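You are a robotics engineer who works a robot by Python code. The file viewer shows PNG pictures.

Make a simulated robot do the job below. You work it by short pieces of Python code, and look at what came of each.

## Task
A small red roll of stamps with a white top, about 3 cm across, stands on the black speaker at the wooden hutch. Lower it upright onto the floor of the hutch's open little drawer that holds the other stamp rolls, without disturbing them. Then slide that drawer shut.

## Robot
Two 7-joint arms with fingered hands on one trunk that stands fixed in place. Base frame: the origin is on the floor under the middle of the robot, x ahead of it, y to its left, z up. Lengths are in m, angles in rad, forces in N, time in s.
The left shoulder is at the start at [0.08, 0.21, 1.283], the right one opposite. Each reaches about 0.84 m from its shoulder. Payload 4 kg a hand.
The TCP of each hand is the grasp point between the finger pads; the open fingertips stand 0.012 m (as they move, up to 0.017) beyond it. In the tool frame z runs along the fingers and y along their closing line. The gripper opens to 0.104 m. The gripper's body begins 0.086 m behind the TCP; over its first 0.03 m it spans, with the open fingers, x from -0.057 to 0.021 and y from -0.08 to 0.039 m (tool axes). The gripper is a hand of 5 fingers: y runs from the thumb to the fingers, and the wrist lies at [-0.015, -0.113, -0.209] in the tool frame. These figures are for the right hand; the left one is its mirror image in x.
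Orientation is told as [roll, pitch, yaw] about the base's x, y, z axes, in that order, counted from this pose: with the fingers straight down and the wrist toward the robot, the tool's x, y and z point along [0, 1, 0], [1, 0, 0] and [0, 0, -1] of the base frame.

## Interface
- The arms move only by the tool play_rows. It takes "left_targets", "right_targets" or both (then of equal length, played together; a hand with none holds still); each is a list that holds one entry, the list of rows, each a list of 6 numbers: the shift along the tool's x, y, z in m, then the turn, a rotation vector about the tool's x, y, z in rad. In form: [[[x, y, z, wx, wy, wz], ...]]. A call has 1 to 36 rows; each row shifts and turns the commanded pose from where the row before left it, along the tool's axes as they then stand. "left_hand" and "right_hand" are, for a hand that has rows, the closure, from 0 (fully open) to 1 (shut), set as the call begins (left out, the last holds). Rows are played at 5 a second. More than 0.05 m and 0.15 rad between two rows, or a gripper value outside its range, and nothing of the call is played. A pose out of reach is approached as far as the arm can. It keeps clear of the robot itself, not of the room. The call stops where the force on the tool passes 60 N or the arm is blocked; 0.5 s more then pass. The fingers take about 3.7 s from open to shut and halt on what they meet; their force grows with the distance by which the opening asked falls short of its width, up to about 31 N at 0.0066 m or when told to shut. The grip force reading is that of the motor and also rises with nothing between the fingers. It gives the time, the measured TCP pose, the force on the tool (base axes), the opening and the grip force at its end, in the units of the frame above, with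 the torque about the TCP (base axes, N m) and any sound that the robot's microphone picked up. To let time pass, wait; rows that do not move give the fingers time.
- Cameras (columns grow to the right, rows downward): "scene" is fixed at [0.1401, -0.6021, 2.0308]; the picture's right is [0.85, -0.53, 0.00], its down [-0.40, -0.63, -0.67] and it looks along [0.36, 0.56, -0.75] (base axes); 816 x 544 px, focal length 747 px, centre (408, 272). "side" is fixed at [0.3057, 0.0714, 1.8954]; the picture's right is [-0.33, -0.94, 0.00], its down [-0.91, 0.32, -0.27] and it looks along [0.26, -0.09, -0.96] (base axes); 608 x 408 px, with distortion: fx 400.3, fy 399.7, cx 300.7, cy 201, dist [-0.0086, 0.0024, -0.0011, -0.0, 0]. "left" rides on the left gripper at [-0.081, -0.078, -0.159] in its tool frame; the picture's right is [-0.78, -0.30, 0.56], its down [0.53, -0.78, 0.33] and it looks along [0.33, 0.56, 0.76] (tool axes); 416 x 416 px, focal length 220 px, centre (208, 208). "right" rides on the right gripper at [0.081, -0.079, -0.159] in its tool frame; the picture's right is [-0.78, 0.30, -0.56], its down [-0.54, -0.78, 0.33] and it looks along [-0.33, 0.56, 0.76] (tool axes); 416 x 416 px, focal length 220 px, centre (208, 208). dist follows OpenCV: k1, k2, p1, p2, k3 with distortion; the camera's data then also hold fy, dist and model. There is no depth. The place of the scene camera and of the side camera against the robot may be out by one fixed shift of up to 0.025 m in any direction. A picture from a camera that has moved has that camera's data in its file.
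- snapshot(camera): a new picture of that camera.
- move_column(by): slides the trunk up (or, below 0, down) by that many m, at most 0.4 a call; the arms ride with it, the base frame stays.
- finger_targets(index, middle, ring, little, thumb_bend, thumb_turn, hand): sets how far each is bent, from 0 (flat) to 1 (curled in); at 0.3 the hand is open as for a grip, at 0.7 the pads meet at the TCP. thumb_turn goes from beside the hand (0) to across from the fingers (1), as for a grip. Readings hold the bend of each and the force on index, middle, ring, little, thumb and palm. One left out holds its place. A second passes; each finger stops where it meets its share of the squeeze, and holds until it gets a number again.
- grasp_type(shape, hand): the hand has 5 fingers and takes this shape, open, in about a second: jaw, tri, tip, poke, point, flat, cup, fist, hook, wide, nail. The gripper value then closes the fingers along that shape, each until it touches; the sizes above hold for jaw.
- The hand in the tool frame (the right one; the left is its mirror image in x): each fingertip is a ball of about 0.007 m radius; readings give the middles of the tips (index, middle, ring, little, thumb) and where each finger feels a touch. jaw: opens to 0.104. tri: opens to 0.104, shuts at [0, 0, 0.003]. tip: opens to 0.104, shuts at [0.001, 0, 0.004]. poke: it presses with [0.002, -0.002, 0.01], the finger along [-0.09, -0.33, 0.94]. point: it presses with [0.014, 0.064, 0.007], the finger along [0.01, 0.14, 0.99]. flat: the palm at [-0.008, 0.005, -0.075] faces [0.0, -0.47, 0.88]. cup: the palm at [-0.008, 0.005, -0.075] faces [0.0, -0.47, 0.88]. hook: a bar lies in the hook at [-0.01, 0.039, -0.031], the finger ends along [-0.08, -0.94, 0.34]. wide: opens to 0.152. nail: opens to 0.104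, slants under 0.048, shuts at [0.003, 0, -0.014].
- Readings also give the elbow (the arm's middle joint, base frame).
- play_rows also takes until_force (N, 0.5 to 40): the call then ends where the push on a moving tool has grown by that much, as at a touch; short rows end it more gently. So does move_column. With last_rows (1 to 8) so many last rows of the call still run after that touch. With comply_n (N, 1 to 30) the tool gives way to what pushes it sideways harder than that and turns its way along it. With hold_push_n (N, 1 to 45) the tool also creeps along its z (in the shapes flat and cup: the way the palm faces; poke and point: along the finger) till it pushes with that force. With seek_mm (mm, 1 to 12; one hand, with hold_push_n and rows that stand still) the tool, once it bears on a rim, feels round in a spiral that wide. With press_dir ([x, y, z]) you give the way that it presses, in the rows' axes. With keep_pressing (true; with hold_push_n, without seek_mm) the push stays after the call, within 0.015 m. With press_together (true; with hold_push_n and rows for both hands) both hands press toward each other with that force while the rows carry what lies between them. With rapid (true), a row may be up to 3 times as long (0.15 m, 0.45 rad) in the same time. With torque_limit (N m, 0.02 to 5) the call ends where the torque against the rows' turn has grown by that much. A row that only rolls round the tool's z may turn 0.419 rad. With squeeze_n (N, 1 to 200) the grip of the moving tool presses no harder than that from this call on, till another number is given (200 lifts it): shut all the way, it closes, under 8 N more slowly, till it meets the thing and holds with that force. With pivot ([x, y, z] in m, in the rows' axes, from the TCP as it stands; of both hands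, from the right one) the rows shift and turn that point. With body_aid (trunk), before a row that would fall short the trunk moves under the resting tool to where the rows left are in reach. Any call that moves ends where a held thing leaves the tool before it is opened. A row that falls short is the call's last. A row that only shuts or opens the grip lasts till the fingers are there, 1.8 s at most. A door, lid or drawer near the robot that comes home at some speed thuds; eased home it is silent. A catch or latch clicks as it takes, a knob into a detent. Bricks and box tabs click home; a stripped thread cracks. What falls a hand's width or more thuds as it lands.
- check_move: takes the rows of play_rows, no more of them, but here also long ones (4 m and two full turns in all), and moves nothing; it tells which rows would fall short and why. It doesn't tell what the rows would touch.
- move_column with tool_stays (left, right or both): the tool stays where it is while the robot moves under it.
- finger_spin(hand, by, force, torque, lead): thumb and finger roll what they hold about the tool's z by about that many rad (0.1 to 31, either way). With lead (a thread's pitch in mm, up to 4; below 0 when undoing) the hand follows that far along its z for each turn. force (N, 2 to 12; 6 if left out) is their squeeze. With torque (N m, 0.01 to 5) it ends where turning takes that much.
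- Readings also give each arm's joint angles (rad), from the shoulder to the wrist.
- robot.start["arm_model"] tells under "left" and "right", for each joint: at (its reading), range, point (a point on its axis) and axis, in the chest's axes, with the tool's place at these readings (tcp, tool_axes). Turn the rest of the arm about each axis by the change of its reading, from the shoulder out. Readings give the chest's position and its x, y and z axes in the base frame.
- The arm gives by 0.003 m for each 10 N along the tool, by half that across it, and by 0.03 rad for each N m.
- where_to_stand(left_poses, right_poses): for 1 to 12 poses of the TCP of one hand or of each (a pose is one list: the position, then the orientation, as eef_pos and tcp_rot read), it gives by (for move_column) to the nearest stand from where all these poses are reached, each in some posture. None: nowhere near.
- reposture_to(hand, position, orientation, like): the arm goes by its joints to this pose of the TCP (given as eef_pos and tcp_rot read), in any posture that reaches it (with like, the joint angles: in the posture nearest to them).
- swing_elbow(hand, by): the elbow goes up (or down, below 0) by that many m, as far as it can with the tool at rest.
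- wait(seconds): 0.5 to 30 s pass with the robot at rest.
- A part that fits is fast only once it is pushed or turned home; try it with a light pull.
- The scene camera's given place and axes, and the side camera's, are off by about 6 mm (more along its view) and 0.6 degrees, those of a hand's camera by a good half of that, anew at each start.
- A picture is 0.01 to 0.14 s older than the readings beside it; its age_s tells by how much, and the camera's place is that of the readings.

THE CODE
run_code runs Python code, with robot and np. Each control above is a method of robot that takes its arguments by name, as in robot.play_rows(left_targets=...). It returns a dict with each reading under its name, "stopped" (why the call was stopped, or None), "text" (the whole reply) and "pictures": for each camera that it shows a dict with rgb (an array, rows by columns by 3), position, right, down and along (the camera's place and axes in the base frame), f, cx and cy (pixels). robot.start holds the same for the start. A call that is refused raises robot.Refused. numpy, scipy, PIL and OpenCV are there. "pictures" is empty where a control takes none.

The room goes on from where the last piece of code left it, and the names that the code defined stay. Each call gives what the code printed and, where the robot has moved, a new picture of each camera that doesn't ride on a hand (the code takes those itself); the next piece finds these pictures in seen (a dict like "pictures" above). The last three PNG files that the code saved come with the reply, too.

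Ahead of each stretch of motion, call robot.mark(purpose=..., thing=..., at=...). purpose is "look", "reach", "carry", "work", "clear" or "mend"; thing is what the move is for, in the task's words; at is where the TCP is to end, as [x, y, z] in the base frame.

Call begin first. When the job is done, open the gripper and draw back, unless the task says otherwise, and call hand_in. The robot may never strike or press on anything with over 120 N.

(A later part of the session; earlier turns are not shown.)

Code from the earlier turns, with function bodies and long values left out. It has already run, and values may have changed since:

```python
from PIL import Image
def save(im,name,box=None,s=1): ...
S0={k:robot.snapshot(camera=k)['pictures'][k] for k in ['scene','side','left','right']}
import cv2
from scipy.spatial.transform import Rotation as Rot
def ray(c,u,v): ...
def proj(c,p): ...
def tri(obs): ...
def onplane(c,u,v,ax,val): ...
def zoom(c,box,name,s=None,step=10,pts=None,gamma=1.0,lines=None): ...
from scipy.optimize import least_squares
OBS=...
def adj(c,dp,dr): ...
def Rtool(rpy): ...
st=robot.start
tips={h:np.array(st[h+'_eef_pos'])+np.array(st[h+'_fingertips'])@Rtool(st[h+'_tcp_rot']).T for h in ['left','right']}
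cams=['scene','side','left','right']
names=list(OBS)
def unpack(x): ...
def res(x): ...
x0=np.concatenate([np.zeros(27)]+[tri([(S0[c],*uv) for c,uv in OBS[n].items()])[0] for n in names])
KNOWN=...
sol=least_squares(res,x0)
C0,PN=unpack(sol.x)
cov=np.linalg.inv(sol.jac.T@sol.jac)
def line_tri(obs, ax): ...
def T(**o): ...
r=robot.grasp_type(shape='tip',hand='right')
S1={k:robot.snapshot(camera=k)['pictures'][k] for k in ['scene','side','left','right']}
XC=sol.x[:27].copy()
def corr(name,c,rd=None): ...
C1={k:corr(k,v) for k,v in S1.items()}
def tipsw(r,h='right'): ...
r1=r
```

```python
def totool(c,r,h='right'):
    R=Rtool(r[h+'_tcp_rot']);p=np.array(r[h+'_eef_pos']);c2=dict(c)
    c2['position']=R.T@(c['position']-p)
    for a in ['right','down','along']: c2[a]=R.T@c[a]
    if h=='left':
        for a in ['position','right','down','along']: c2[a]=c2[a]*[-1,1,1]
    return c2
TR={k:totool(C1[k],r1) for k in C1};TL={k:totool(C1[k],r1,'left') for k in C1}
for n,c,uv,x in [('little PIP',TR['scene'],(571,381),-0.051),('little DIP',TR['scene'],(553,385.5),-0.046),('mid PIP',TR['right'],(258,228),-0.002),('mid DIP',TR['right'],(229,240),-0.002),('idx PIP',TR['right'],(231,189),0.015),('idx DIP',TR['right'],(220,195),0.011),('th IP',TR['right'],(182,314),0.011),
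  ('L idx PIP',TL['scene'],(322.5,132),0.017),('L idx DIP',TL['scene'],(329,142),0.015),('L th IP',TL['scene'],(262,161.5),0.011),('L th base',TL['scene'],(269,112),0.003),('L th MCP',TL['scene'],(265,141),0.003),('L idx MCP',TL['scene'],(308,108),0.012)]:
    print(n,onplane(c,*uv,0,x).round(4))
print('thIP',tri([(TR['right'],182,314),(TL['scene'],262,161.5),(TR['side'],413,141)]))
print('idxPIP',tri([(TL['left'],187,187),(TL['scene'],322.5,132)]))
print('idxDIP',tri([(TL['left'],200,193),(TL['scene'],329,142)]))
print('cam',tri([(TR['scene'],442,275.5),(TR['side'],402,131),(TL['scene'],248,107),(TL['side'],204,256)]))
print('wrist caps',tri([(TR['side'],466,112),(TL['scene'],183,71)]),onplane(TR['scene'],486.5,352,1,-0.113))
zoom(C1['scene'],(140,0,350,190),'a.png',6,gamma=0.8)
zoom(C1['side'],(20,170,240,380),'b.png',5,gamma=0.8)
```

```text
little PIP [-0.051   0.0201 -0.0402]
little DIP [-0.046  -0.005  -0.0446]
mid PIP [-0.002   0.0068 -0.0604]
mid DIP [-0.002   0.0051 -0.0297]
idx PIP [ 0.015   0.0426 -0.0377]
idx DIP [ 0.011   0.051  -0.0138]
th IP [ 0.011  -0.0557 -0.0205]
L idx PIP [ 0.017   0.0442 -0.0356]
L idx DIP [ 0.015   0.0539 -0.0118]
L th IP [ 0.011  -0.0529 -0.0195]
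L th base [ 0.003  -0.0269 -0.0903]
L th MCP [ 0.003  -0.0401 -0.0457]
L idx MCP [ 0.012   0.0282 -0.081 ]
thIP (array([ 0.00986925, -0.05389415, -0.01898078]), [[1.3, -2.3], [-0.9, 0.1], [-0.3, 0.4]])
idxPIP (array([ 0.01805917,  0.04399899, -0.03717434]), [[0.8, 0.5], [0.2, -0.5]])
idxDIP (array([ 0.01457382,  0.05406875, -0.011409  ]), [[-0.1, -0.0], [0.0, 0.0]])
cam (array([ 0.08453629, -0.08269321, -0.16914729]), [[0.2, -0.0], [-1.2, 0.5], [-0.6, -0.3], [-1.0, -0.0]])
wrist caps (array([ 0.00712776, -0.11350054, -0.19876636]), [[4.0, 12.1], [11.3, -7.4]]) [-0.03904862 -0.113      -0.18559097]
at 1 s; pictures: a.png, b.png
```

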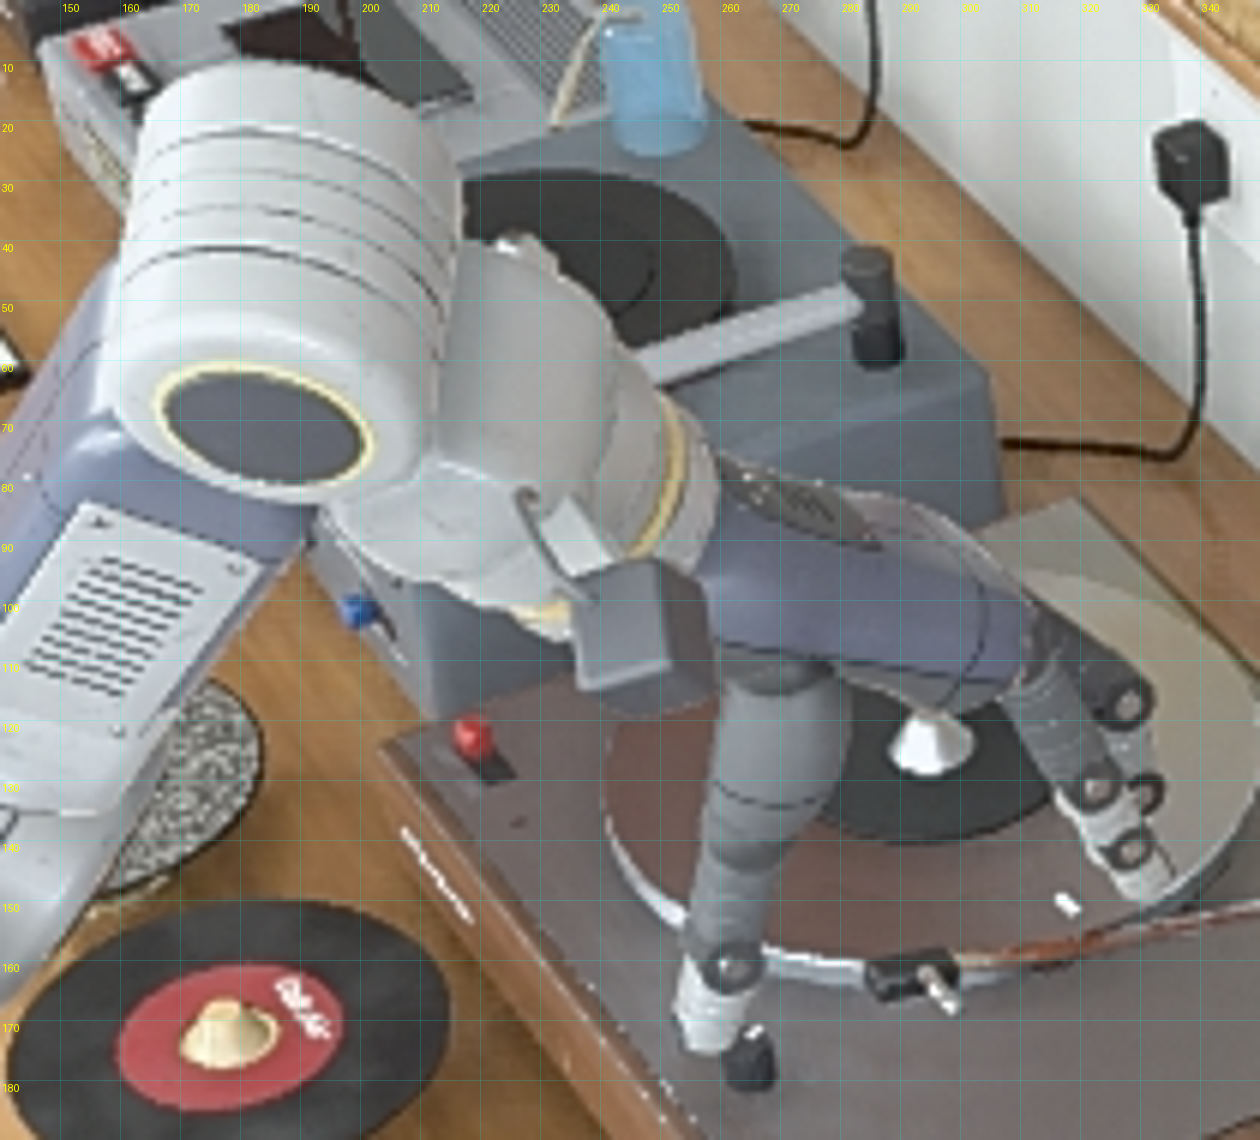

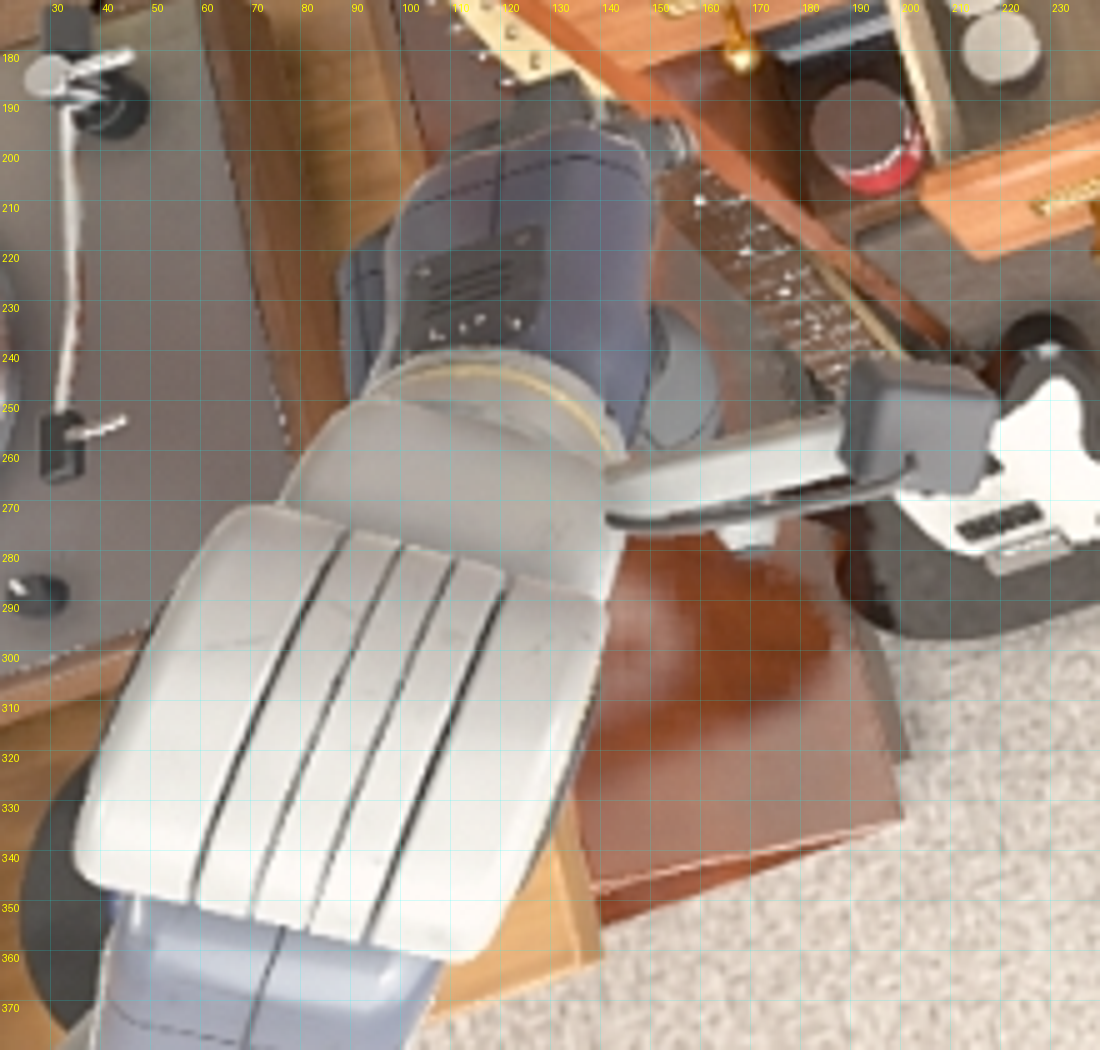

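```python
def circ(c,rad,n=40): return [np.array(c)+rad*np.array([np.cos(a),np.sin(a),0]) for a in np.linspace(0,2*np.pi,n)]
def boxl(lo,hi):
    L=[]
    for ax in range(3):
        o=[i for i in range(3) if i!=ax]
        for a in (lo,hi):
            for b in (lo,hi):
                p=np.zeros(3);q=np.zeros(3);p[ax]=lo[ax];q[ax]=hi[ax]
                p[o[0]]=q[o[0]]=a[o[0]];p[o[1]]=q[o[1]]=b[o[1]];L.append([p+(q-p)*t for t in np.linspace(0,1,5)])
    return L
def avg(name,n=6):
    ps=[robot.snapshot(camera=name)['pictures'][name] for _ in range(n)]
    c=dict(ps[-1]);c['rgb']=np.mean([p['rgb'] for p in ps],0);return corr(name,c)
def montage(items,name,w=None):
    ims=[Image.open(i) for i in items];w=w or len(ims)
    W=max(i.width for i in ims);H=max(i.height for i in ims)
    M=Image.new('RGB',(W*w,H*((len(ims)+w-1)//w)))
    for k,i in enumerate(ims): M.paste(i,((k%w)*W,(k//w)*H))
    M.save(name)
import os
os.makedirs('/tmp/t',exist_ok=True)
def multi(Cs,p,half,name,s,w=2,**kw):
    fs=[]
    for k,c in enumerate(Cs):
        u,v=proj(c,p).astype(int);f=f'/tmp/t/{k}.bmp';zoom(c,(u-half,v-half,u+half,v+half),f,s,**kw);fs.append(f)
    montage(fs,name,w)
rp=PN['roll']
multi([C0[k] for k in cams],rp,20,'a.png',14,step=0,gamma=0.7,lines=[circ(rp,0.0165),circ(rp-[0,0,0.027],0.0165)])
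L=boxl([0.562,0.0735,1.024],[0.76,0.170,1.097])+boxl([0.546,0.059,1.018],[0.562,0.184,1.106])
for n in 'ABC': L+=[circ(PN[n],0.0165),circ(PN[n]-[0,0,0.027],0.0165)]
multi([C0[k] for k in cams[:3]],[0.62,0.12,1.07],65,'b.png',5,step=0,lines=L)
```

```text
at 1 s; pictures: a.png, b.png
```

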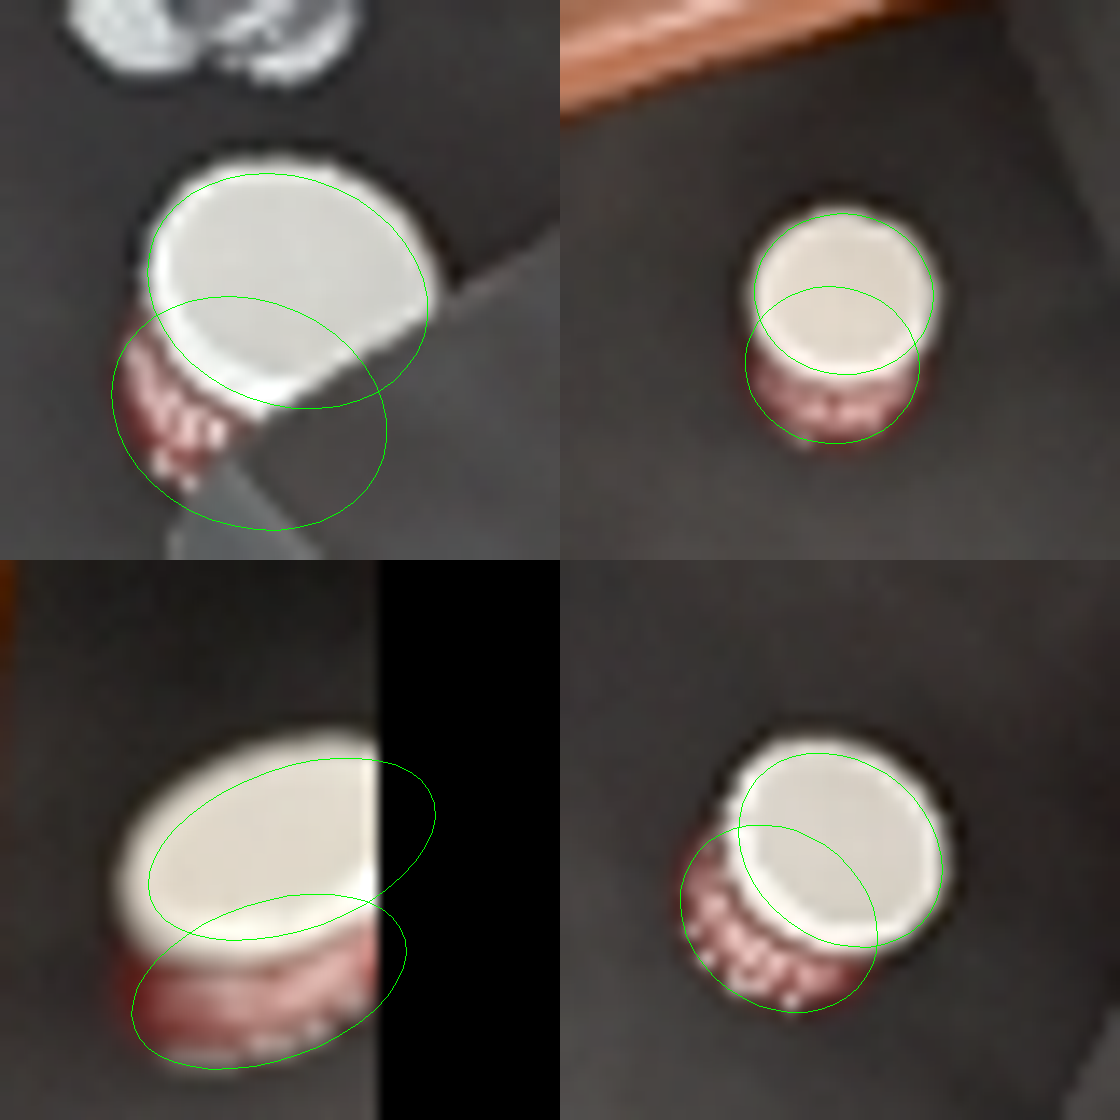

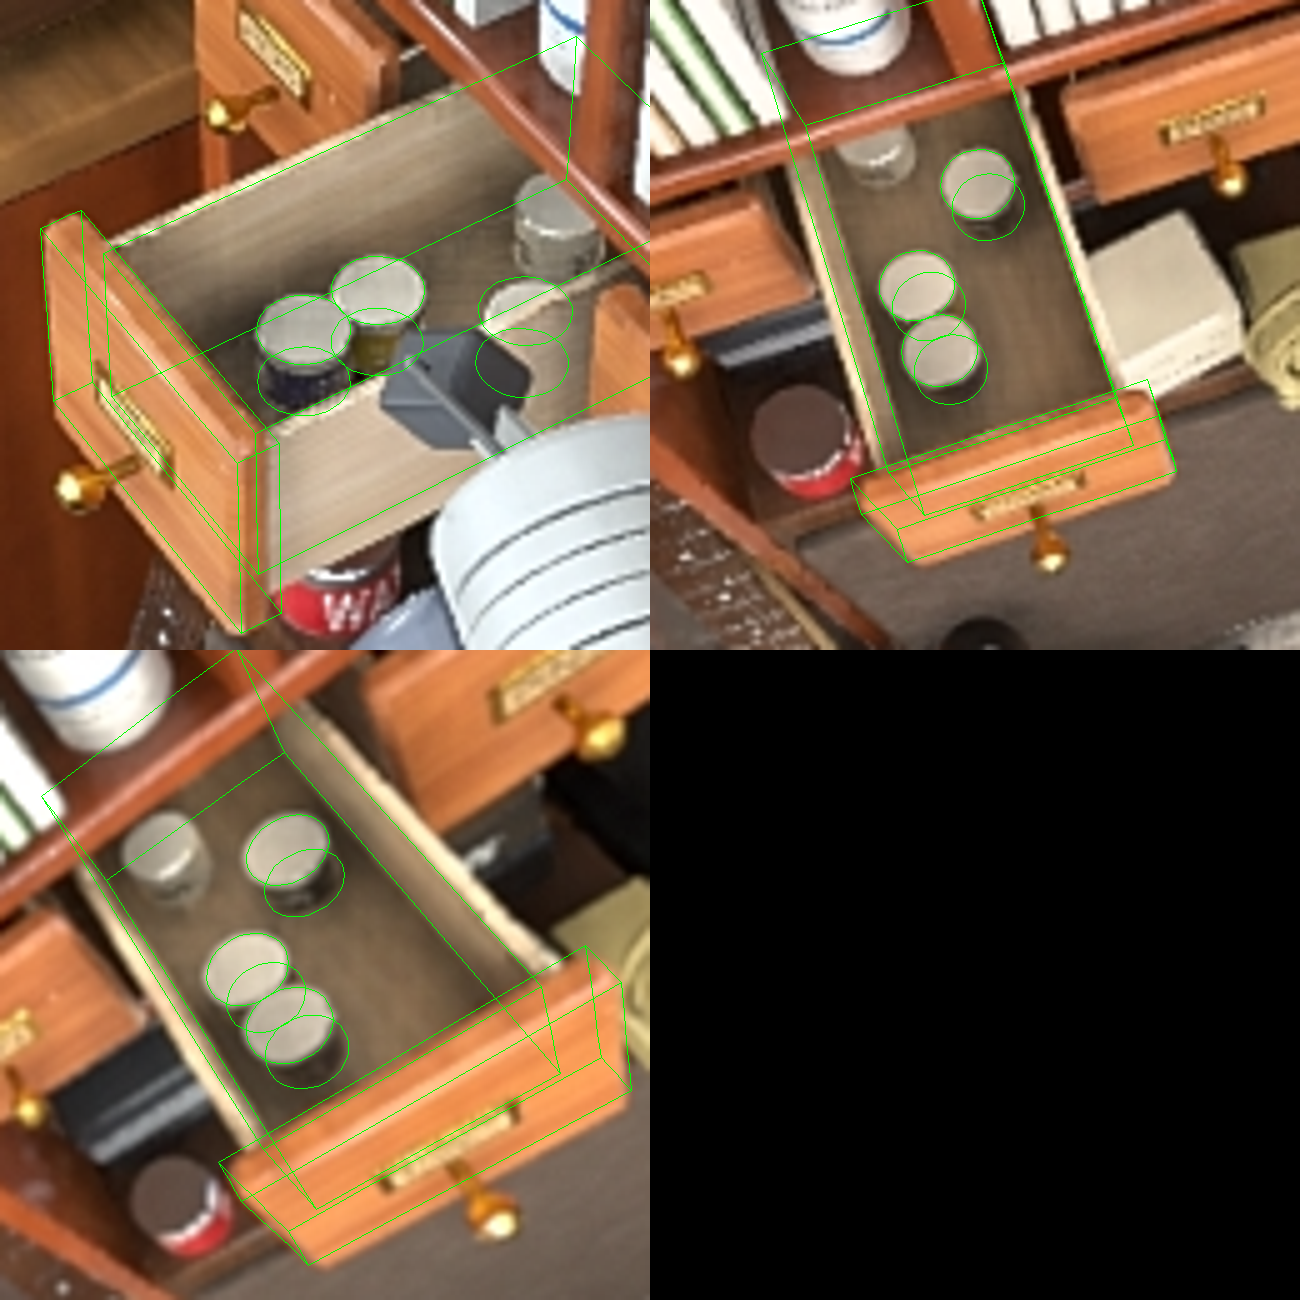

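```python
def caps(a,b,ra,rb,n=None):
    a=np.array(a,float);b=np.array(b,float);n=n or max(2,int(np.linalg.norm(a-b)/(0.5*min(ra,rb)))+1)
    return [np.r_[a+(b-a)*t,ra+(rb-ra)*t] for t in np.linspace(0,1,n)]
def handmodel(gap):
    S=[];N=[]
    def add(n,s): S.extend(s);N.extend([n]*len(s))
    y=gap/2+0.007
    m=np.array([0.012,0.028,-0.081]);t=np.array([0.001,y,0.005]);d=t-m;nrm=np.array([0,d[2],-d[1]]);nrm/=np.linalg.norm(nrm)
    bow=0.004 if gap<0.08 else 0.0
    p=m+d*0.53+nrm*bow;q=m+d*0.83+nrm*bow*0.6
    add('idx',caps(m,p,.012,.0095)+caps(p,q,.009,.008));add('idxtip',caps(q,t,.0075,.007))
    m=np.array([0.003,-0.027,-0.092]);t=np.array([0,-y-0.001,0.005]);d=t-m
    p=m+d*0.48-[0,bow,0];q=m+d*0.78-[0,bow*.8,0]
    add('th',caps(m,p,.018,.013)+caps(p,q,.011,.0105));add('thtip',caps(q,t,.0095,.008))
    F={'mid':[(-0.009,0.030,-0.079),(-0.010,0.029,-0.029),(-0.009,0.003,-0.028),(-0.009,-0.0026,-0.0433)],
       'ring':[(-0.029,0.026,-0.079),(-0.027,0.025,-0.032),(-0.025,-0.002,-0.035),(-0.0242,-0.0076,-0.0504)],
       'lit':[(-0.046,0.018,-0.078),(-0.043,0.018,-0.037),(-0.039,-0.005,-0.040),(-0.0371,-0.0088,-0.055)]}
    for n,f in F.items(): add(n,caps(f[0],f[1],.012,.0095)+caps(f[1],f[2],.009,.008)+caps(f[2],f[3],.0075,.007))
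    for x,x2 in [(0.009,-0.003),(-0.009,-0.011),(-0.027,-0.019),(-0.043,-0.029)]:
        add('palm',caps((x,0.024 if x>-0.04 else 0.016,-0.083),(x2,-0.045,-0.118),.015,.024))
    add('heel',caps((-0.04,-0.0,-0.083),(-0.035,-0.04,-0.103),.018,.02))
    add('flange',caps((-0.015,-0.056,-0.134),(-0.015,-0.085,-0.172),.033,.042))
    add('wrist',[np.array([-0.015,-0.113,-0.209,0.058])])
    add('cam',[np.array([0.0845,-0.083,-0.169,0.023])]+caps((0.07,-0.083,-0.169),(0.015,-0.08,-0.165),.011,.011))
    return np.array(S),np.array(N)
BOX={'spk':([0.668,-0.7,0.7],[1.0,-0.122,0.922]),'amp':([0.668,-0.7,0.922],[1.0,-0.241,1.063]),'shelf':([0.691,-0.9,1.158],[1.0,-0.09,1.182]),
'div':([0.692,-0.091,0.99],[1.0,-0.070,1.37]),'cubR':([0.678,-0.07,1.015],[1.0,0.06,1.11]),'cubL':([0.678,0.183,1.015],[1.0,0.33,1.11]),'cubTop':([0.690,-0.08,1.112],[1.0,0.33,1.39]),
'brk':([0.60,-0.118,0.92],[1.0,-0.092,0.958]),'upper':([0.68,-0.9,1.35],[1,0.33,1.7]),'pict':([0.70,-0.9,1.18],[1,-0.09,1.35]),
'dfront':([0.544,0.059,1.018],[0.562,0.184,1.107]),'dR':([0.562,0.067,1.018],[0.76,0.0725,1.098]),'dL':([0.562,0.170,1.018],[0.76,0.175,1.098]),'dfloor':([0.562,0.067,1.018],[0.76,0.175,1.024]),
'knobP':([0.648,-0.014,1.042],[0.68,0.004,1.061]),'knob':([0.512,0.112,1.038],[0.546,0.131,1.057]),'side':([0.69,0.31,0],[1,0.34,1.7]),'table':([0.2,0.42,0],[1,1.5,0.95])}
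for yy in np.arange(-0.21,0.0,0.02):
    dy=min(abs(yy+0.104),abs(yy+0.02+0.104));BOX['coil%.2f'%yy]=([0.61,yy,0.7],[0.66,yy+0.02,0.85+0.13*np.sqrt(max(0,1-(dy/0.11)**2))])
CYL={n:(PN[n][:2],0.017,1.024,1.052) for n in 'ABC'};CYL['jar']=(np.array([0.722,0.142]),0.018,1.024,1.055)
def clear(W,N,skip=(),top=4,BOXd=None):
    out=[];p=W[:,:3];rr=W[:,3]
    for n,(lo,hi) in (BOXd or BOX).items():
        if n in skip: continue
        q=np.maximum(np.array(lo)-p,p-np.array(hi));d=np.linalg.norm(np.maximum(q,0),axis=1)+np.minimum(q.max(1),0)-rr;i=d.argmin();out.append((round(float(d[i]),4),n,str(N[i])))
    for n,(c,rad,z0,z1) in CYL.items():
        if n in skip: continue
        q=np.c_[np.linalg.norm(p[:,:2]-c,axis=1)-rad,np.maximum(z0-p[:,2],p[:,2]-z1)];d=np.linalg.norm(np.maximum(q,0),axis=1)+np.minimum(q.max(1),0)-rr;i=d.argmin();out.append((round(float(d[i]),4),n,str(N[i])))
    out.sort();return out[:top]
RD=np.array([[0,1,0],[1,0,0],[0,0,-1.]])
def Rg(yaw,pitch,lean):
    # degrees; pitch: fingers forward; lean: top of the hand toward its +x (left)
    return Rot.from_euler('z',yaw,degrees=True).as_matrix()@Rot.from_euler('y',-pitch,degrees=True).as_matrix()@Rot.from_euler('x',-lean,degrees=True).as_matrix()@RD
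def world(H,p,R): return np.c_[H[:,:3]@R.T+p,H[:,3]]
GP=np.array([0.0005,0,0.005])
H45,N45=handmodel(0.043);H55,N55=handmodel(0.055)
for lean in [0,10,15,20,25,30,35]:
  for pitch in [0,8]:
    bp=max([(clear(world(H55,np.array([0.761,-0.188,0.939])-Rg(y,pitch,lean)@GP,Rg(y,pitch,lean)),N55,skip=('spk',),top=2),y) for y in range(-10,71,5)])
    best=[]
    for y in range(-10,46,5):
        R=Rg(y,pitch,lean)
        for x in np.arange(0.59,0.66,0.005):
            for yy in [0.097,0.100]:
                p=np.array([x,yy,1.041])-R@GP;w=p+R@[-0.015,-0.113,-0.209];dist=np.hypot(w[0]-0.08,w[1]+0.21)
                if dist<0.57: best.append((clear(world(H45,p,R),N45,skip=('dfloor',),top=2),y,round(x,3),yy,round(dist,3)))
    print(lean,pitch,'PICK',bp,'\n     PLACE',max(best))
```

```text
0 0 PICK ([(-0.0142, 'div', 'cam'), (-0.0138, 'shelf', 'wrist')], -5) 
     PLACE ([(-0.0056, 'dR', 'ring'), (0.008, 'B', 'idx')], 15, np.float64(0.615), 0.1, np.float64(0.505))
0 8 PICK ([(-0.0055, 'amp', 'lit'), (0.0166, 'div', 'cam')], 0) 
     PLACE ([(-0.0073, 'dR', 'ring'), (0.008, 'B', 'idxtip')], 15, np.float64(0.625), 0.1, np.float64(0.486))
10 0 PICK ([(-0.0126, 'shelf', 'wrist'), (0.0027, 'pict', 'wrist')], 10) 
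     PLACE ([(-0.006, 'dR', 'lit'), (-0.0031, 'A', 'idx')], 45, np.float64(0.62), 0.1, np.float64(0.508))
10 8 PICK ([(0.009, 'amp', 'lit'), (0.0108, 'cubR', 'cam')], 5) 
     PLACE ([(-0.0071, 'dR', 'lit'), (0.0095, 'C', 'idxtip')], 10, np.float64(0.63), 0.097, np.float64(0.508))
15 0 PICK ([(-0.0073, 'shelf', 'wrist'), (0.0083, 'pict', 'wrist')], 20) 
     PLACE ([(-0.004, 'dR', 'lit'), (-0.0021, 'A', 'idx')], 40, np.float64(0.62), 0.1, np.float64(0.505))
15 8 PICK ([(0.0147, 'amp', 'lit'), (0.0185, 'cubR', 'cam')], 10) 
     PLACE ([(-0.008, 'dR', 'lit'), (-0.0012, 'cubTop', 'lit')], 45, np.float64(0.655), 0.1, np.float64(0.506))
20 0 PICK ([(0.0006, 'shelf', 'wrist'), (0.0167, 'pict', 'wrist')], 25) 
     PLACE ([(-0.0015, 'B', 'idx'), (-0.0012, 'dR', 'lit')], 35, np.float64(0.65), 0.1, np.float64(0.532))
20 8 PICK ([(0.0205, 'amp', 'lit'), (0.0284, 'cubR', 'cam')], 15) 
     PLACE ([(-0.0049, 'dR', 'lit'), (-0.0008, 'B', 'idxtip')], 45, np.float64(0.655), 0.1, np.float64(0.502))
25 0 PICK ([(0.0109, 'shelf', 'wrist'), (0.0211, 'amp', 'heel')], 35) 
     PLACE ([(0.0007, 'C', 'idxtip'), (0.0016, 'B', 'idx')], 15, np.float64(0.64), 0.1, np.float64(0.558))
25 8 PICK ([(0.0251, 'amp', 'lit'), (0.0286, 'cubR', 'cam')], 15) 
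     PLACE ([(-0.0002, 'dR', 'lit'), (0.0024, 'B', 'idx')], 15, np.float64(0.635), 0.1, np.float64(0.53))
30 0 PICK ([(0.0223, 'brk', 'idx'), (0.0225, 'shelf', 'wrist')], 35) 
     PLACE ([(0.0018, 'dR', 'lit'), (0.0026, 'B', 'idx')], 10, np.float64(0.62), 0.097, np.float64(0.561))
30 8 PICK ([(0.029, 'div', 'idx'), (0.0295, 'amp', 'lit')], 20) 
     PLACE ([(0.003, 'B', 'idx'), (0.0036, 'dR', 'lit')], 10, np.float64(0.635), 0.1, np.float64(0.552))
35 0 PICK ([(0.0198, 'div', 'palm'), (0.0204, 'brk', 'idx')], 25) 
     PLACE ([(0.0004, 'dL', 'idx'), (0.0007, 'B', 'idx')], 10, np.float64(0.62), 0.097, np.float64(0.57))
35 8 PICK ([(0.0237, 'brk', 'idx'), (0.0245, 'amp', 'thtip')], 35) 
     PLACE ([(0.0037, 'dfront', 'th'), (0.0043, 'dL', 'idx')], 5, np.float64(0.625), 0.097, np.float64(0.568))
at 1 s; pictures: none, as the robot has not moved
```

```python
def drawS(c,W,box,name,s,gamma=0.8):
    zoom(c,box,name,s,step=0,gamma=gamma);I=np.array(Image.open(name).convert('RGB'));M=np.zeros(I.shape[:2],np.uint8)
    for w in W:
        d=w[:3]-c['position'];D=np.linalg.norm(d)
        if D<w[3]*1.3 or d@c['along']<w[3]*1.2: continue
        d/=D;a=np.cross(d,[0.3,0.5,0.8]);a/=np.linalg.norm(a);b=np.cross(d,a);rr=w[3]*D/np.sqrt(D*D-w[3]**2)
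        q=np.array([(proj(c,w[:3]+rr*(np.cos(t)*a+np.sin(t)*b))-box[:2])*s for t in np.linspace(0,6.283,24)])
        cv2.fillConvexPoly(M,np.clip(q,-5000,5000).astype(np.int32),255)
    cs,_=cv2.findContours(M,cv2.RETR_LIST,cv2.CHAIN_APPROX_NONE);cv2.drawContours(I,cs,-1,(0,255,0),1);Image.fromarray(I).save(name)
Ho,No=handmodel(0.103);W=world(Ho,np.array(r1['right_eef_pos']),Rtool(r1['right_tcp_rot']))
drawS(C1['scene'],W,(420,250,610,420),'a.png',6)
drawS(C1['right'],W,(140,140,416,416),'b.png',4)
from scipy.optimize import differential_evolution
H40,N40=handmodel(0.040)
def placeclear(v,top=6,zg=1.043):
    x,y,yaw,pitch,lean=v;R=Rg(yaw,pitch,lean);p=np.array([x,y,zg])-R@GP
    w=p+R@[-0.015,-0.113,-0.209];dist=np.hypot(w[0]-0.08,w[1]+0.21)
    c=clear(world(H40,p,R),N40,top=20,BOXd={k:BOX[k] for k in ['dfront','dR','dL','cubTop','cubR','cubL']})
    c+=[(round(float(np.hypot(x-PN[n][0],y-PN[n][1])-0.0335),4),n,'roll') for n in 'ABC']+[(round(y-0.0725-0.0168,4),'dR','roll'),(round(x-0.562-0.0168,4),'dfront','roll')]
    c.sort();return c[:top],dist
def f(v):
    c,d=placeclear(v);return -c[0][0]-0.05*c[1][0]+max(0,d-0.583)
for b in [[(0.58,0.66),(0.09,0.15),(-20,45),(-5,10),(10,50)],[(0.58,0.66),(0.09,0.15),(-20,45),(-5,18),(10,50)],[(0.58,0.66),(0.09,0.15),(45,130),(-5,15),(5,50)],[(0.58,0.66),(0.09,0.15),(45,130),(-5,15),(-10,50)]]:
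    o=differential_evolution(f,b,seed=0,maxiter=60,popsize=12,polish=False);print(o.x.round(3),placeclear(o.x))
```

```text
[ 0.633  0.099  2.995  9.954 34.18 ] ([(0.0064, 'B', 'idx'), (0.0064, 'dL', 'idx'), (0.0064, 'dR', 'lit'), (0.0068, 'dfront', 'palm'), (0.0078, 'C', 'idxtip'), (0.0084, 'A', 'roll')], np.float64(0.5747231160487646))
[ 0.634  0.101  2.25  11.548 32.728] ([(0.0065, 'B', 'idx'), (0.0065, 'dL', 'th'), (0.0065, 'dR', 'lit'), (0.0065, 'dfront', 'palm'), (0.0069, 'A', 'roll'), (0.0069, 'C', 'idxtip')], np.float64(0.572140218777296))
[ 0.591  0.118 84.944 -4.985  5.072] ([(0.0057, 'A', 'roll'), (0.0057, 'dfront', 'th'), (0.0058, 'dL', 'idx'), (0.0058, 'dR', 'th'), (0.0067, 'A', 'idxtip'), (np.float64(0.0125), 'dfront', 'roll')], np.float64(0.5518259171248846))
[ 0.586  0.123 72.498 -1.349 -6.926] ([(0.0067, 'dL', 'idx'), (0.0067, 'dR', 'th'), (0.0068, 'A', 'idxtip'), (0.0068, 'dfront', 'th'), (np.float64(0.0073), 'dfront', 'roll'), (0.0077, 'A', 'roll')], np.float64(0.5570274887901089))
at 1 s; pictures: a.png, b.png
```

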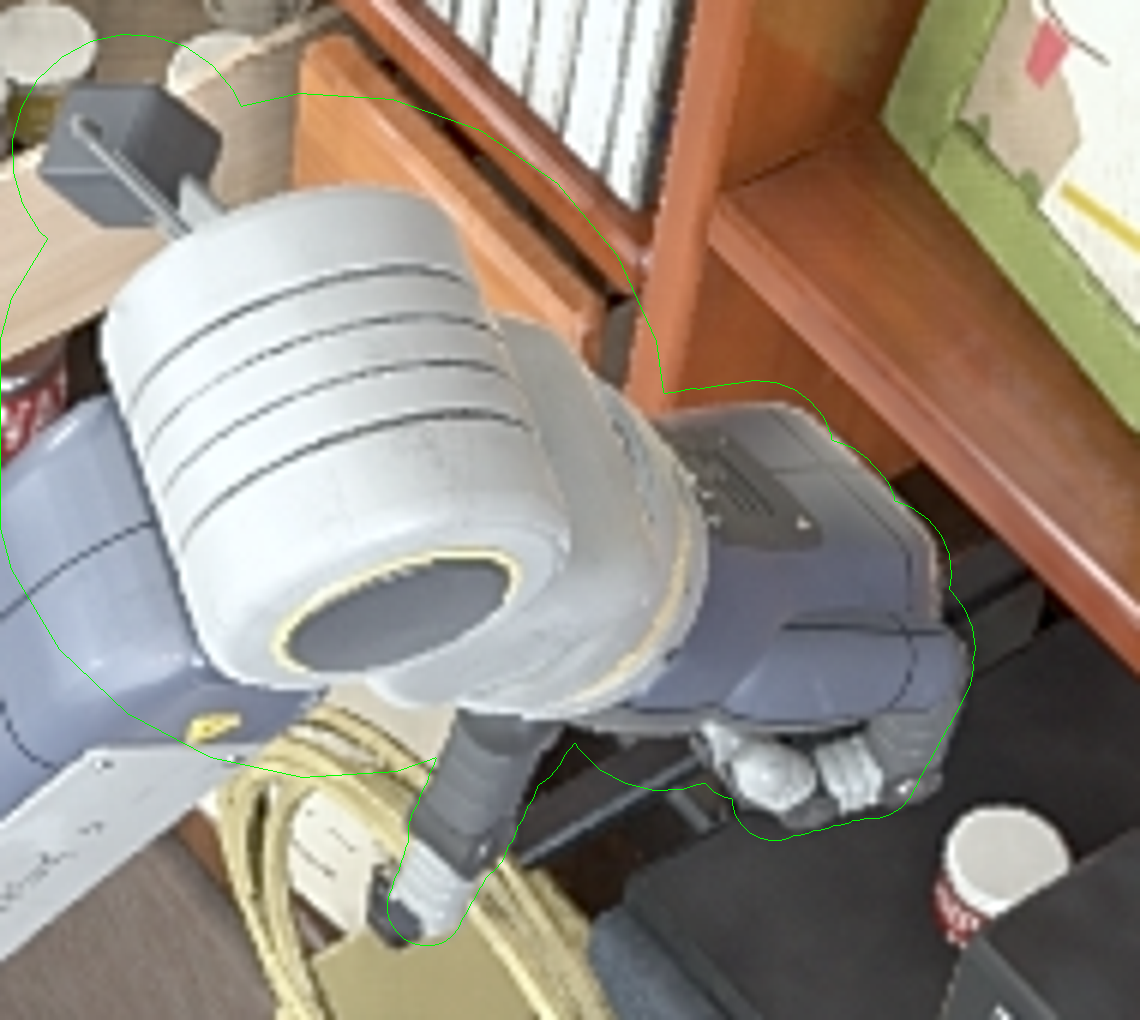

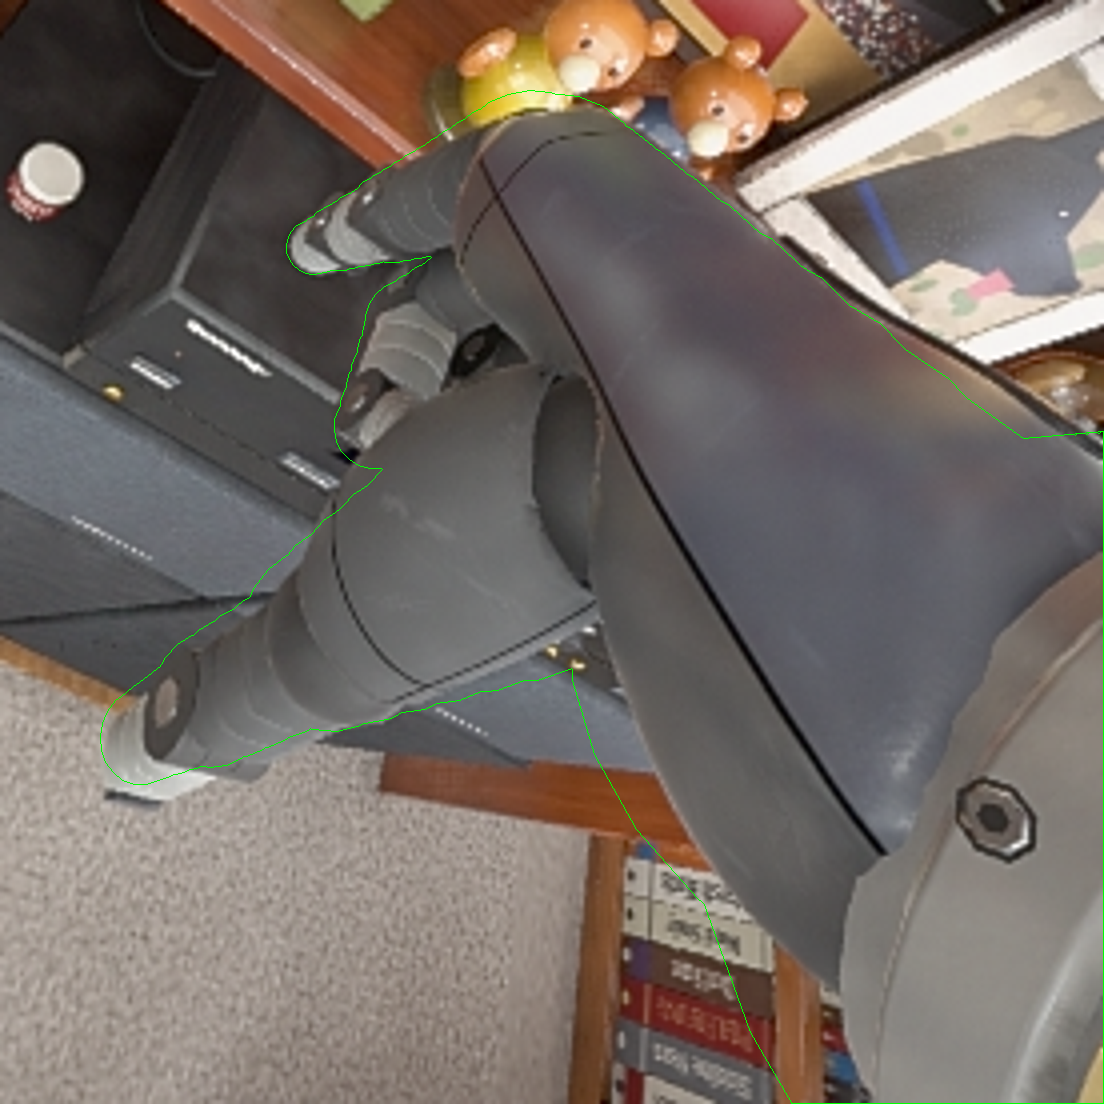

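```python
from scipy.interpolate import CubicSpline, PchipInterpolator
from scipy.spatial.transform import Slerp, RotationSpline
def pose(r,h='right'): return np.array(r[h+'_eef_pos'],float),Rtool(r[h+'_tcp_rot'])
def rpy(R): return Rot.from_matrix(R@RD.T).as_euler('xyz')
def path(wps,vmax=0.028,wmax=0.10,nmin=2):
    # smooth path through waypoints [(p,R)], eased at both ends; returns poses after each row
    Pp=np.array([w[0] for w in wps]);R0=wps[0][1];V=np.array([Rot.from_matrix(w[1]@R0.T).as_rotvec() for w in wps])
    d=np.maximum(np.linalg.norm(np.diff(Pp,axis=0),axis=1)/vmax,np.linalg.norm(np.diff(V,axis=0),axis=1)/wmax)+1e-6
    s=np.r_[0,np.cumsum(d)];F=PchipInterpolator(s,np.c_[Pp,V])
    n=max(nmin,int(np.ceil(s[-1]*1.35)));t=(np.arange(n)+0.5)/n
    v=np.minimum(1,np.minimum(t,1-t)/0.28);v=np.sin(v*np.pi/2);u=np.cumsum(v)/v.sum()*s[-1]
    return [(F(x)[:3],Rot.from_rotvec(F(x)[3:]).as_matrix()@R0) for x in u]
def rows(p0,poses):
    out=[];p,R=p0
    for q,Q in poses:
        out.append([float(a) for a in np.r_[R.T@(q-p),Rot.from_matrix(R.T@Q).as_rotvec()]]);p,R=q,Q
    return out
for pitch in [3,6,9]:
    zg=1.051-0.006-0.0235*np.sin(np.radians(pitch))
    def f(v):
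        c,d=placeclear([v[0],v[1],v[2],pitch,v[3]],zg=zg);return -c[0][0]-0.05*c[1][0]+max(0,d-0.58)
    o=differential_evolution(f,[(0.58,0.66),(0.09,0.11),(-20,30),(20,50)],seed=0,maxiter=40,popsize=12,polish=False);v=o.x;print(pitch,v.round(3),placeclear([v[0],v[1],v[2],pitch,v[3]],zg=zg))
PI,LE=7,33
Rp=Rg(30,PI,LE);gp=np.array([0.761,-0.188,0.940])-Rp@GP
print(gp,rpy(Rp),clear(world(H55,gp,Rp),N55,top=6))
cur=pose(r1)
pre=np.array([0.725,-0.186,0.995])
PS=path([cur,(np.array([0.60,-0.195,1.085]),Rg(22,PI,25)),(pre,Rp)])
H58,N58=handmodel(0.058)
for i,(p,R) in enumerate(PS):
    H,N=handmodel(max(0.058,0.103-0.0056*i));print(p.round(3),clear(world(H,p,R),N,top=2))
Rq=Rg(5,PI,LE);qp=np.array([0.63,0.099,1.042])-Rq@GP
print(robot.check_move(right_targets=[rows(cur,PS+[(gp,Rp)])])['text'])
print(robot.where_to_stand(right_poses=[list(gp)+list(rpy(Rp)),list(qp)+list(rpy(Rq)),list(qp+[0,0.0,0.09])+list(rpy(Rq))])['text'])
```

```text
3 [ 0.618  0.099  2.495 33.424] ([(0.0058, 'B', 'idx'), (0.0059, 'dL', 'idx'), (0.0059, 'dR', 'lit'), (0.0062, 'dfront', 'th'), (0.0075, 'A', 'roll'), (np.float64(0.01), 'dR', 'roll')], np.float64(0.5798706264921504))
6 [ 0.634  0.098  4.353 33.976] ([(0.0054, 'B', 'idx'), (0.0055, 'dL', 'idx'), (0.0055, 'dR', 'lit'), (0.0059, 'C', 'idxtip'), (np.float64(0.0089), 'dR', 'roll'), (0.0096, 'A', 'roll')], np.float64(0.5794121103646152))
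9 [ 0.635  0.099  2.496 33.702] ([(0.0055, 'B', 'idx'), (0.0055, 'dL', 'palm'), (0.0055, 'dR', 'lit'), (0.0057, 'C', 'idxtip'), (0.0076, 'dfront', 'palm'), (0.0086, 'A', 'roll')], np.float64(0.5786581928352342))
[ 0.75937675 -0.18627691  0.94443239] [-0.57595865 -0.12217305  0.52359878] [(0.0059, 'spk', 'thtip'), (0.0258, 'brk', 'idx'), (0.0262, 'div', 'idx'), (0.027, 'amp', 'thtip'), (0.0283, 'coil-0.11', 'cam'), (0.0292, 'coil-0.09', 'cam')]
[ 0.565 -0.227  1.2  ] [(0.0618, 'shelf', 'idxtip'), (0.0695, 'pict', 'idxtip')]
[ 0.566 -0.223  1.19 ] [(0.0629, 'shelf', 'idxtip'), (0.0718, 'pict', 'idxtip')]
[ 0.567 -0.218  1.175] [(0.0639, 'shelf', 'idxtip'), (0.0733, 'pict', 'idxtip')]
[ 0.571 -0.212  1.157] [(0.0635, 'shelf', 'idxtip'), (0.076, 'pict', 'idxtip')]
[ 0.576 -0.207  1.139] [(0.0641, 'shelf', 'idxtip'), (0.0798, 'pict', 'idx')]
[ 0.583 -0.202  1.121] [(0.0647, 'shelf', 'idx'), (0.0801, 'pict', 'idx')]
[ 0.591 -0.198  1.104] [(0.0665, 'shelf', 'idx'), (0.0715, 'amp', 'idxtip')]
[ 0.599 -0.195  1.087] [(0.0639, 'shelf', 'ring'), (0.0645, 'amp', 'idxtip')]
[ 0.609 -0.193  1.071] [(0.058, 'shelf', 'ring'), (0.0596, 'amp', 'idxtip')]
[ 0.624 -0.191  1.056] [(0.0484, 'shelf', 'lit'), (0.0557, 'amp', 'lit')]
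[ 0.643 -0.189  1.041] [(0.0368, 'shelf', 'palm'), (0.0433, 'amp', 'lit')]
[ 0.664 -0.188  1.027] [(0.0301, 'shelf', 'palm'), (0.0335, 'amp', 'lit')]
[ 0.687 -0.187  1.014] [(0.0281, 'amp', 'thtip'), (0.0294, 'div', 'idx')]
[ 0.707 -0.186  1.004] [(0.0262, 'div', 'idx'), (0.0265, 'amp', 'thtip')]
[ 0.72  -0.186  0.997] [(0.0259, 'div', 'idx'), (0.0265, 'amp', 'thtip')]
[ 0.725 -0.186  0.995] [(0.0259, 'div', 'idx'), (0.0265, 'amp', 'thtip')]
every row is in reach
right fingertips at the last pose, as now bent (base frame): [[0.809, -0.159, 0.949], [0.744, -0.178, 0.985], [0.742, -0.189, 0.999], [0.744, -0.197, 1.009], [0.709, -0.218, 0.936]]
by: None
at 1 s; pictures: scene, side
```

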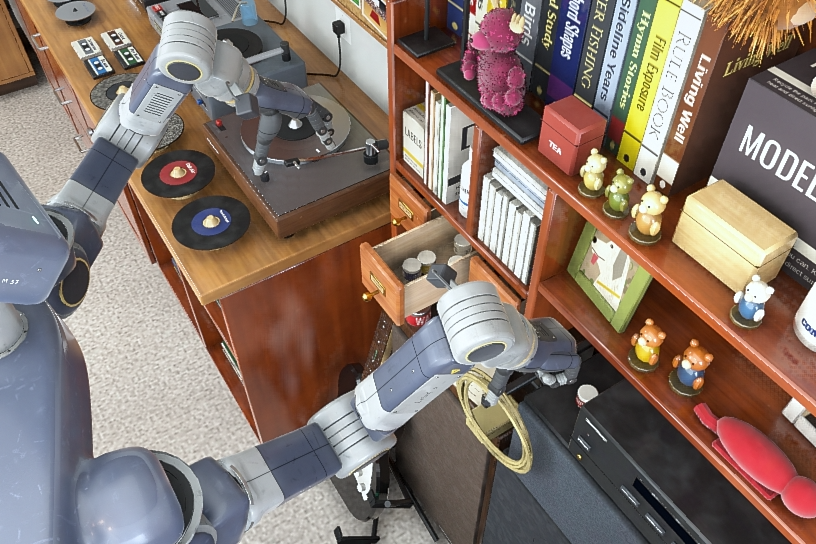

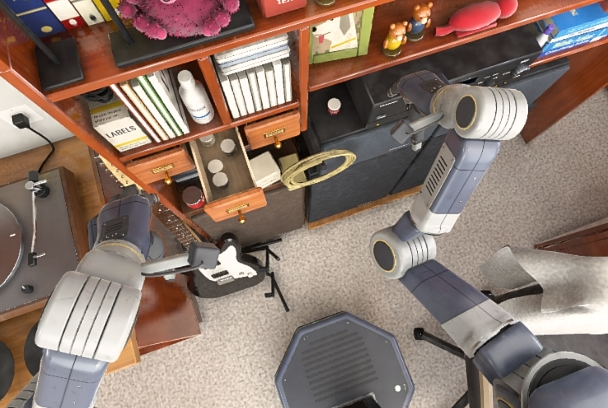

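```python
def wts(p,R,h='right'): return robot.where_to_stand(**{h+'_poses':[[float(a) for a in list(p)+list(rpy(R))]]})['text']
print('pick',wts(gp,Rp))
for le in [33,25,15,0]:
    print(le,[(y,wts(qp,Rg(y,PI,le))) for y in [0,10,20,30,45,60,80]])
curL=pose(r1,'left');Lp=(np.array([0.40,0.46,1.36]),Rg(0,15,0))
for y in [5,15,25]:
    Rq=Rg(y,PI,LE)
    PSr=[(np.array([0.60,-0.195,1.085]),Rg(22,PI,25)),(gp,Rp),(np.array([0.60,-0.17,1.085]),Rp),(np.array([0.6,0.0,1.16]),Rq),(qp+[0,0,0.1],Rq),(qp,Rq)]
    print(y,robot.check_move(right_targets=[rows(cur,PSr)],left_targets=[rows(curL,[Lp]*len(PSr))])['text'])
```

```text
pick by: -0.1
33 [(0, 'by: None'), (10, 'by: 0.0'), (20, 'by: 0.0'), (30, 'by: 0.0'), (45, 'by: 0.0'), (60, 'by: 0.0'), (80, 'by: 0.0')]
25 [(0, 'by: 0.0'), (10, 'by: 0.0'), (20, 'by: 0.0'), (30, 'by: 0.0'), (45, 'by: 0.0'), (60, 'by: 0.0'), (80, 'by: 0.0')]
15 [(0, 'by: 0.0'), (10, 'by: 0.0'), (20, 'by: 0.0'), (30, 'by: 0.0'), (45, 'by: 0.0'), (60, 'by: 0.0'), (80, 'by: 0.0')]
0 [(0, 'by: 0.0'), (10, 'by: 0.0'), (20, 'by: 0.0'), (30, 'by: 0.0'), (45, 'by: 0.0'), (60, 'by: 0.0'), (80, 'by: 0.0')]
5 every row is in reach
left fingertips at the last pose, as now bent (base frame): [[0.455, 0.452, 1.373], [0.456, 0.469, 1.373], [0.456, 0.486, 1.377], [0.448, 0.501, 1.394], [0.342, 0.458, 1.344]]
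right fingertips at the last pose, as now bent (base frame): [[0.686, 0.104, 1.051], [0.619, 0.115, 1.087], [0.613, 0.106, 1.101], [0.611, 0.097, 1.111], [0.57, 0.094, 1.037]]
15 every row is in reach
left fingertips at the last pose, as now bent (base frame): [[0.455, 0.452, 1.373], [0.456, 0.469, 1.373], [0.456, 0.486, 1.377], [0.448, 0.501, 1.394], [0.342, 0.458, 1.344]]
right fingertips at the last pose, as now bent (base frame): [[0.685, 0.114, 1.051], [0.617, 0.113, 1.087], [0.612, 0.103, 1.101], [0.612, 0.095, 1.111], [0.572, 0.084, 1.037]]
25 every row is in reach
left fingertips at the last pose, as now bent (base frame): [[0.455, 0.452, 1.373], [0.456, 0.469, 1.373], [0.456, 0.486, 1.377], [0.448, 0.501, 1.394], [0.342, 0.458, 1.344]]
right fingertips at the last pose, as now bent (base frame): [[0.681, 0.124, 1.051], [0.614, 0.111, 1.087], [0.612, 0.1, 1.101], [0.613, 0.092, 1.111], [0.576, 0.074, 1.037]]
at 1 s; pictures: scene, side
```

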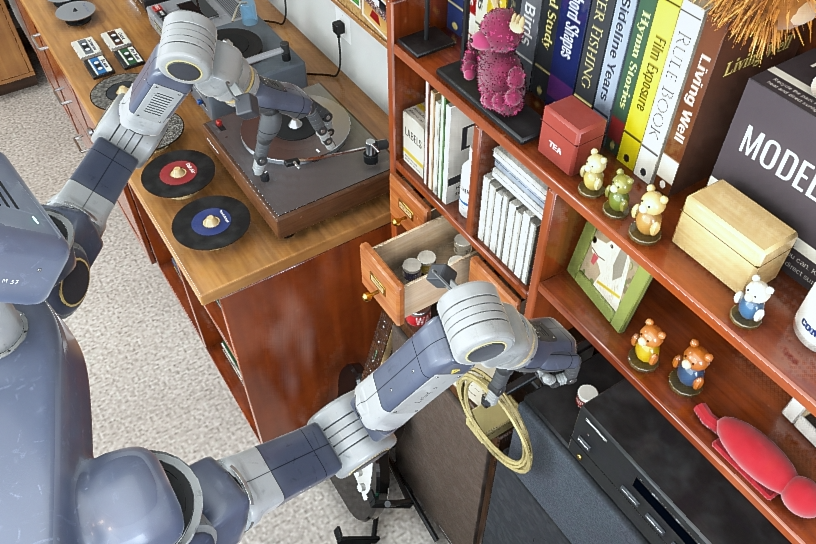

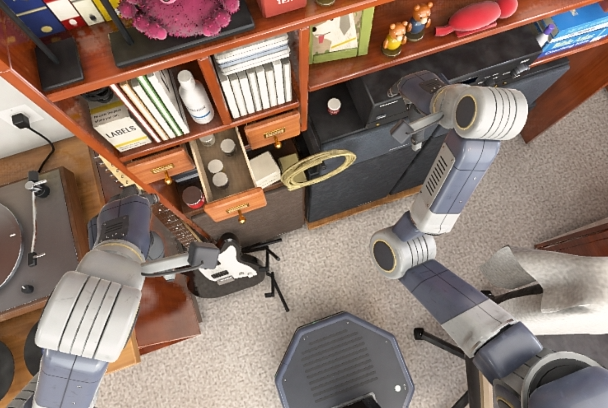

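```python
for pitch in [5,7]:
  for lim in [0.56,0.57]:
    zg=1.051-0.006-0.0235*np.sin(np.radians(pitch))
    def f(v):
        c,d=placeclear([v[0],v[1],v[2],pitch,v[3]],zg=zg);return -c[0][0]-0.05*c[1][0]+max(0,d-lim)
    o=differential_evolution(f,[(0.58,0.66),(0.09,0.11),(-20,30),(20,50)],seed=0,maxiter=40,popsize=12,polish=False);v=o.x;print(pitch,v.round(3),placeclear([v[0],v[1],v[2],pitch,v[3]],zg=zg))
Rq=Rg(7,PI,LE)
base=[(np.array([0.60,-0.195,1.085]),Rg(22,PI,25)),(gp,Rp),(np.array([0.60,-0.17,1.085]),Rp),(np.array([0.6,0.0,1.16]),Rq),(qp+[0,0,0.1],Rq),(qp,Rq)]
PSr=base+[(qp+np.array([0.7,0.7,0])*k*0.006,Rq) for k in range(1,7)]
print(robot.check_move(right_targets=[rows(cur,PSr)],left_targets=[rows(curL,[Lp]*len(PSr))])['text'])
PSr=base[:2]+[(gp+np.array([0.5,0,-0.8])*k*0.01,Rp) for k in range(1,7)]
print(robot.check_move(right_targets=[rows(cur,PSr)])['text'])
```

```text
5 [ 0.627  0.095 10.503 35.264] ([(0.005, 'B', 'idx'), (0.005, 'dR', 'lit'), (0.005, 'dfront', 'th'), (0.0051, 'dL', 'idx'), (np.float64(0.0053), 'dR', 'roll'), (0.0119, 'A', 'roll')], np.float64(0.5587959415572571))
5 [ 0.635  0.096  8.78  34.659] ([(0.0052, 'B', 'idx'), (0.0052, 'dR', 'lit'), (0.0053, 'C', 'idxtip'), (0.0053, 'dL', 'idx'), (np.float64(0.0066), 'dR', 'roll'), (0.0121, 'A', 'roll')], np.float64(0.569664077936982))
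7 [ 0.632  0.095  9.917 35.218] ([(0.0049, 'B', 'idx'), (0.005, 'dL', 'idx'), (0.005, 'dR', 'lit'), (np.float64(0.006), 'dR', 'roll'), (0.007, 'dfront', 'palm'), (0.0091, 'C', 'idxtip')], np.float64(0.5596252570854378))
7 [ 0.626  0.097  4.975 34.449] ([(0.0052, 'B', 'idx'), (0.0053, 'dL', 'idx'), (0.0053, 'dR', 'lit'), (0.0062, 'dfront', 'th'), (np.float64(0.0082), 'dR', 'roll'), (0.009, 'A', 'roll')], np.float64(0.5698718926039206))
every row is in reach
left fingertips at the last pose, as now bent (base frame): [[0.455, 0.452, 1.373], [0.456, 0.469, 1.373], [0.456, 0.486, 1.377], [0.448, 0.501, 1.394], [0.342, 0.458, 1.344]]
right fingertips at the last pose, as now bent (base frame): [[0.711, 0.132, 1.05], [0.643, 0.14, 1.087], [0.638, 0.13, 1.101], [0.636, 0.122, 1.111], [0.596, 0.117, 1.037]]
every row is in reach
right fingertips at the last pose, as now bent (base frame): [[0.839, -0.159, 0.9], [0.774, -0.178, 0.937], [0.773, -0.189, 0.951], [0.775, -0.197, 0.961], [0.739, -0.218, 0.887]]
at 1 s; pictures: scene, side
```

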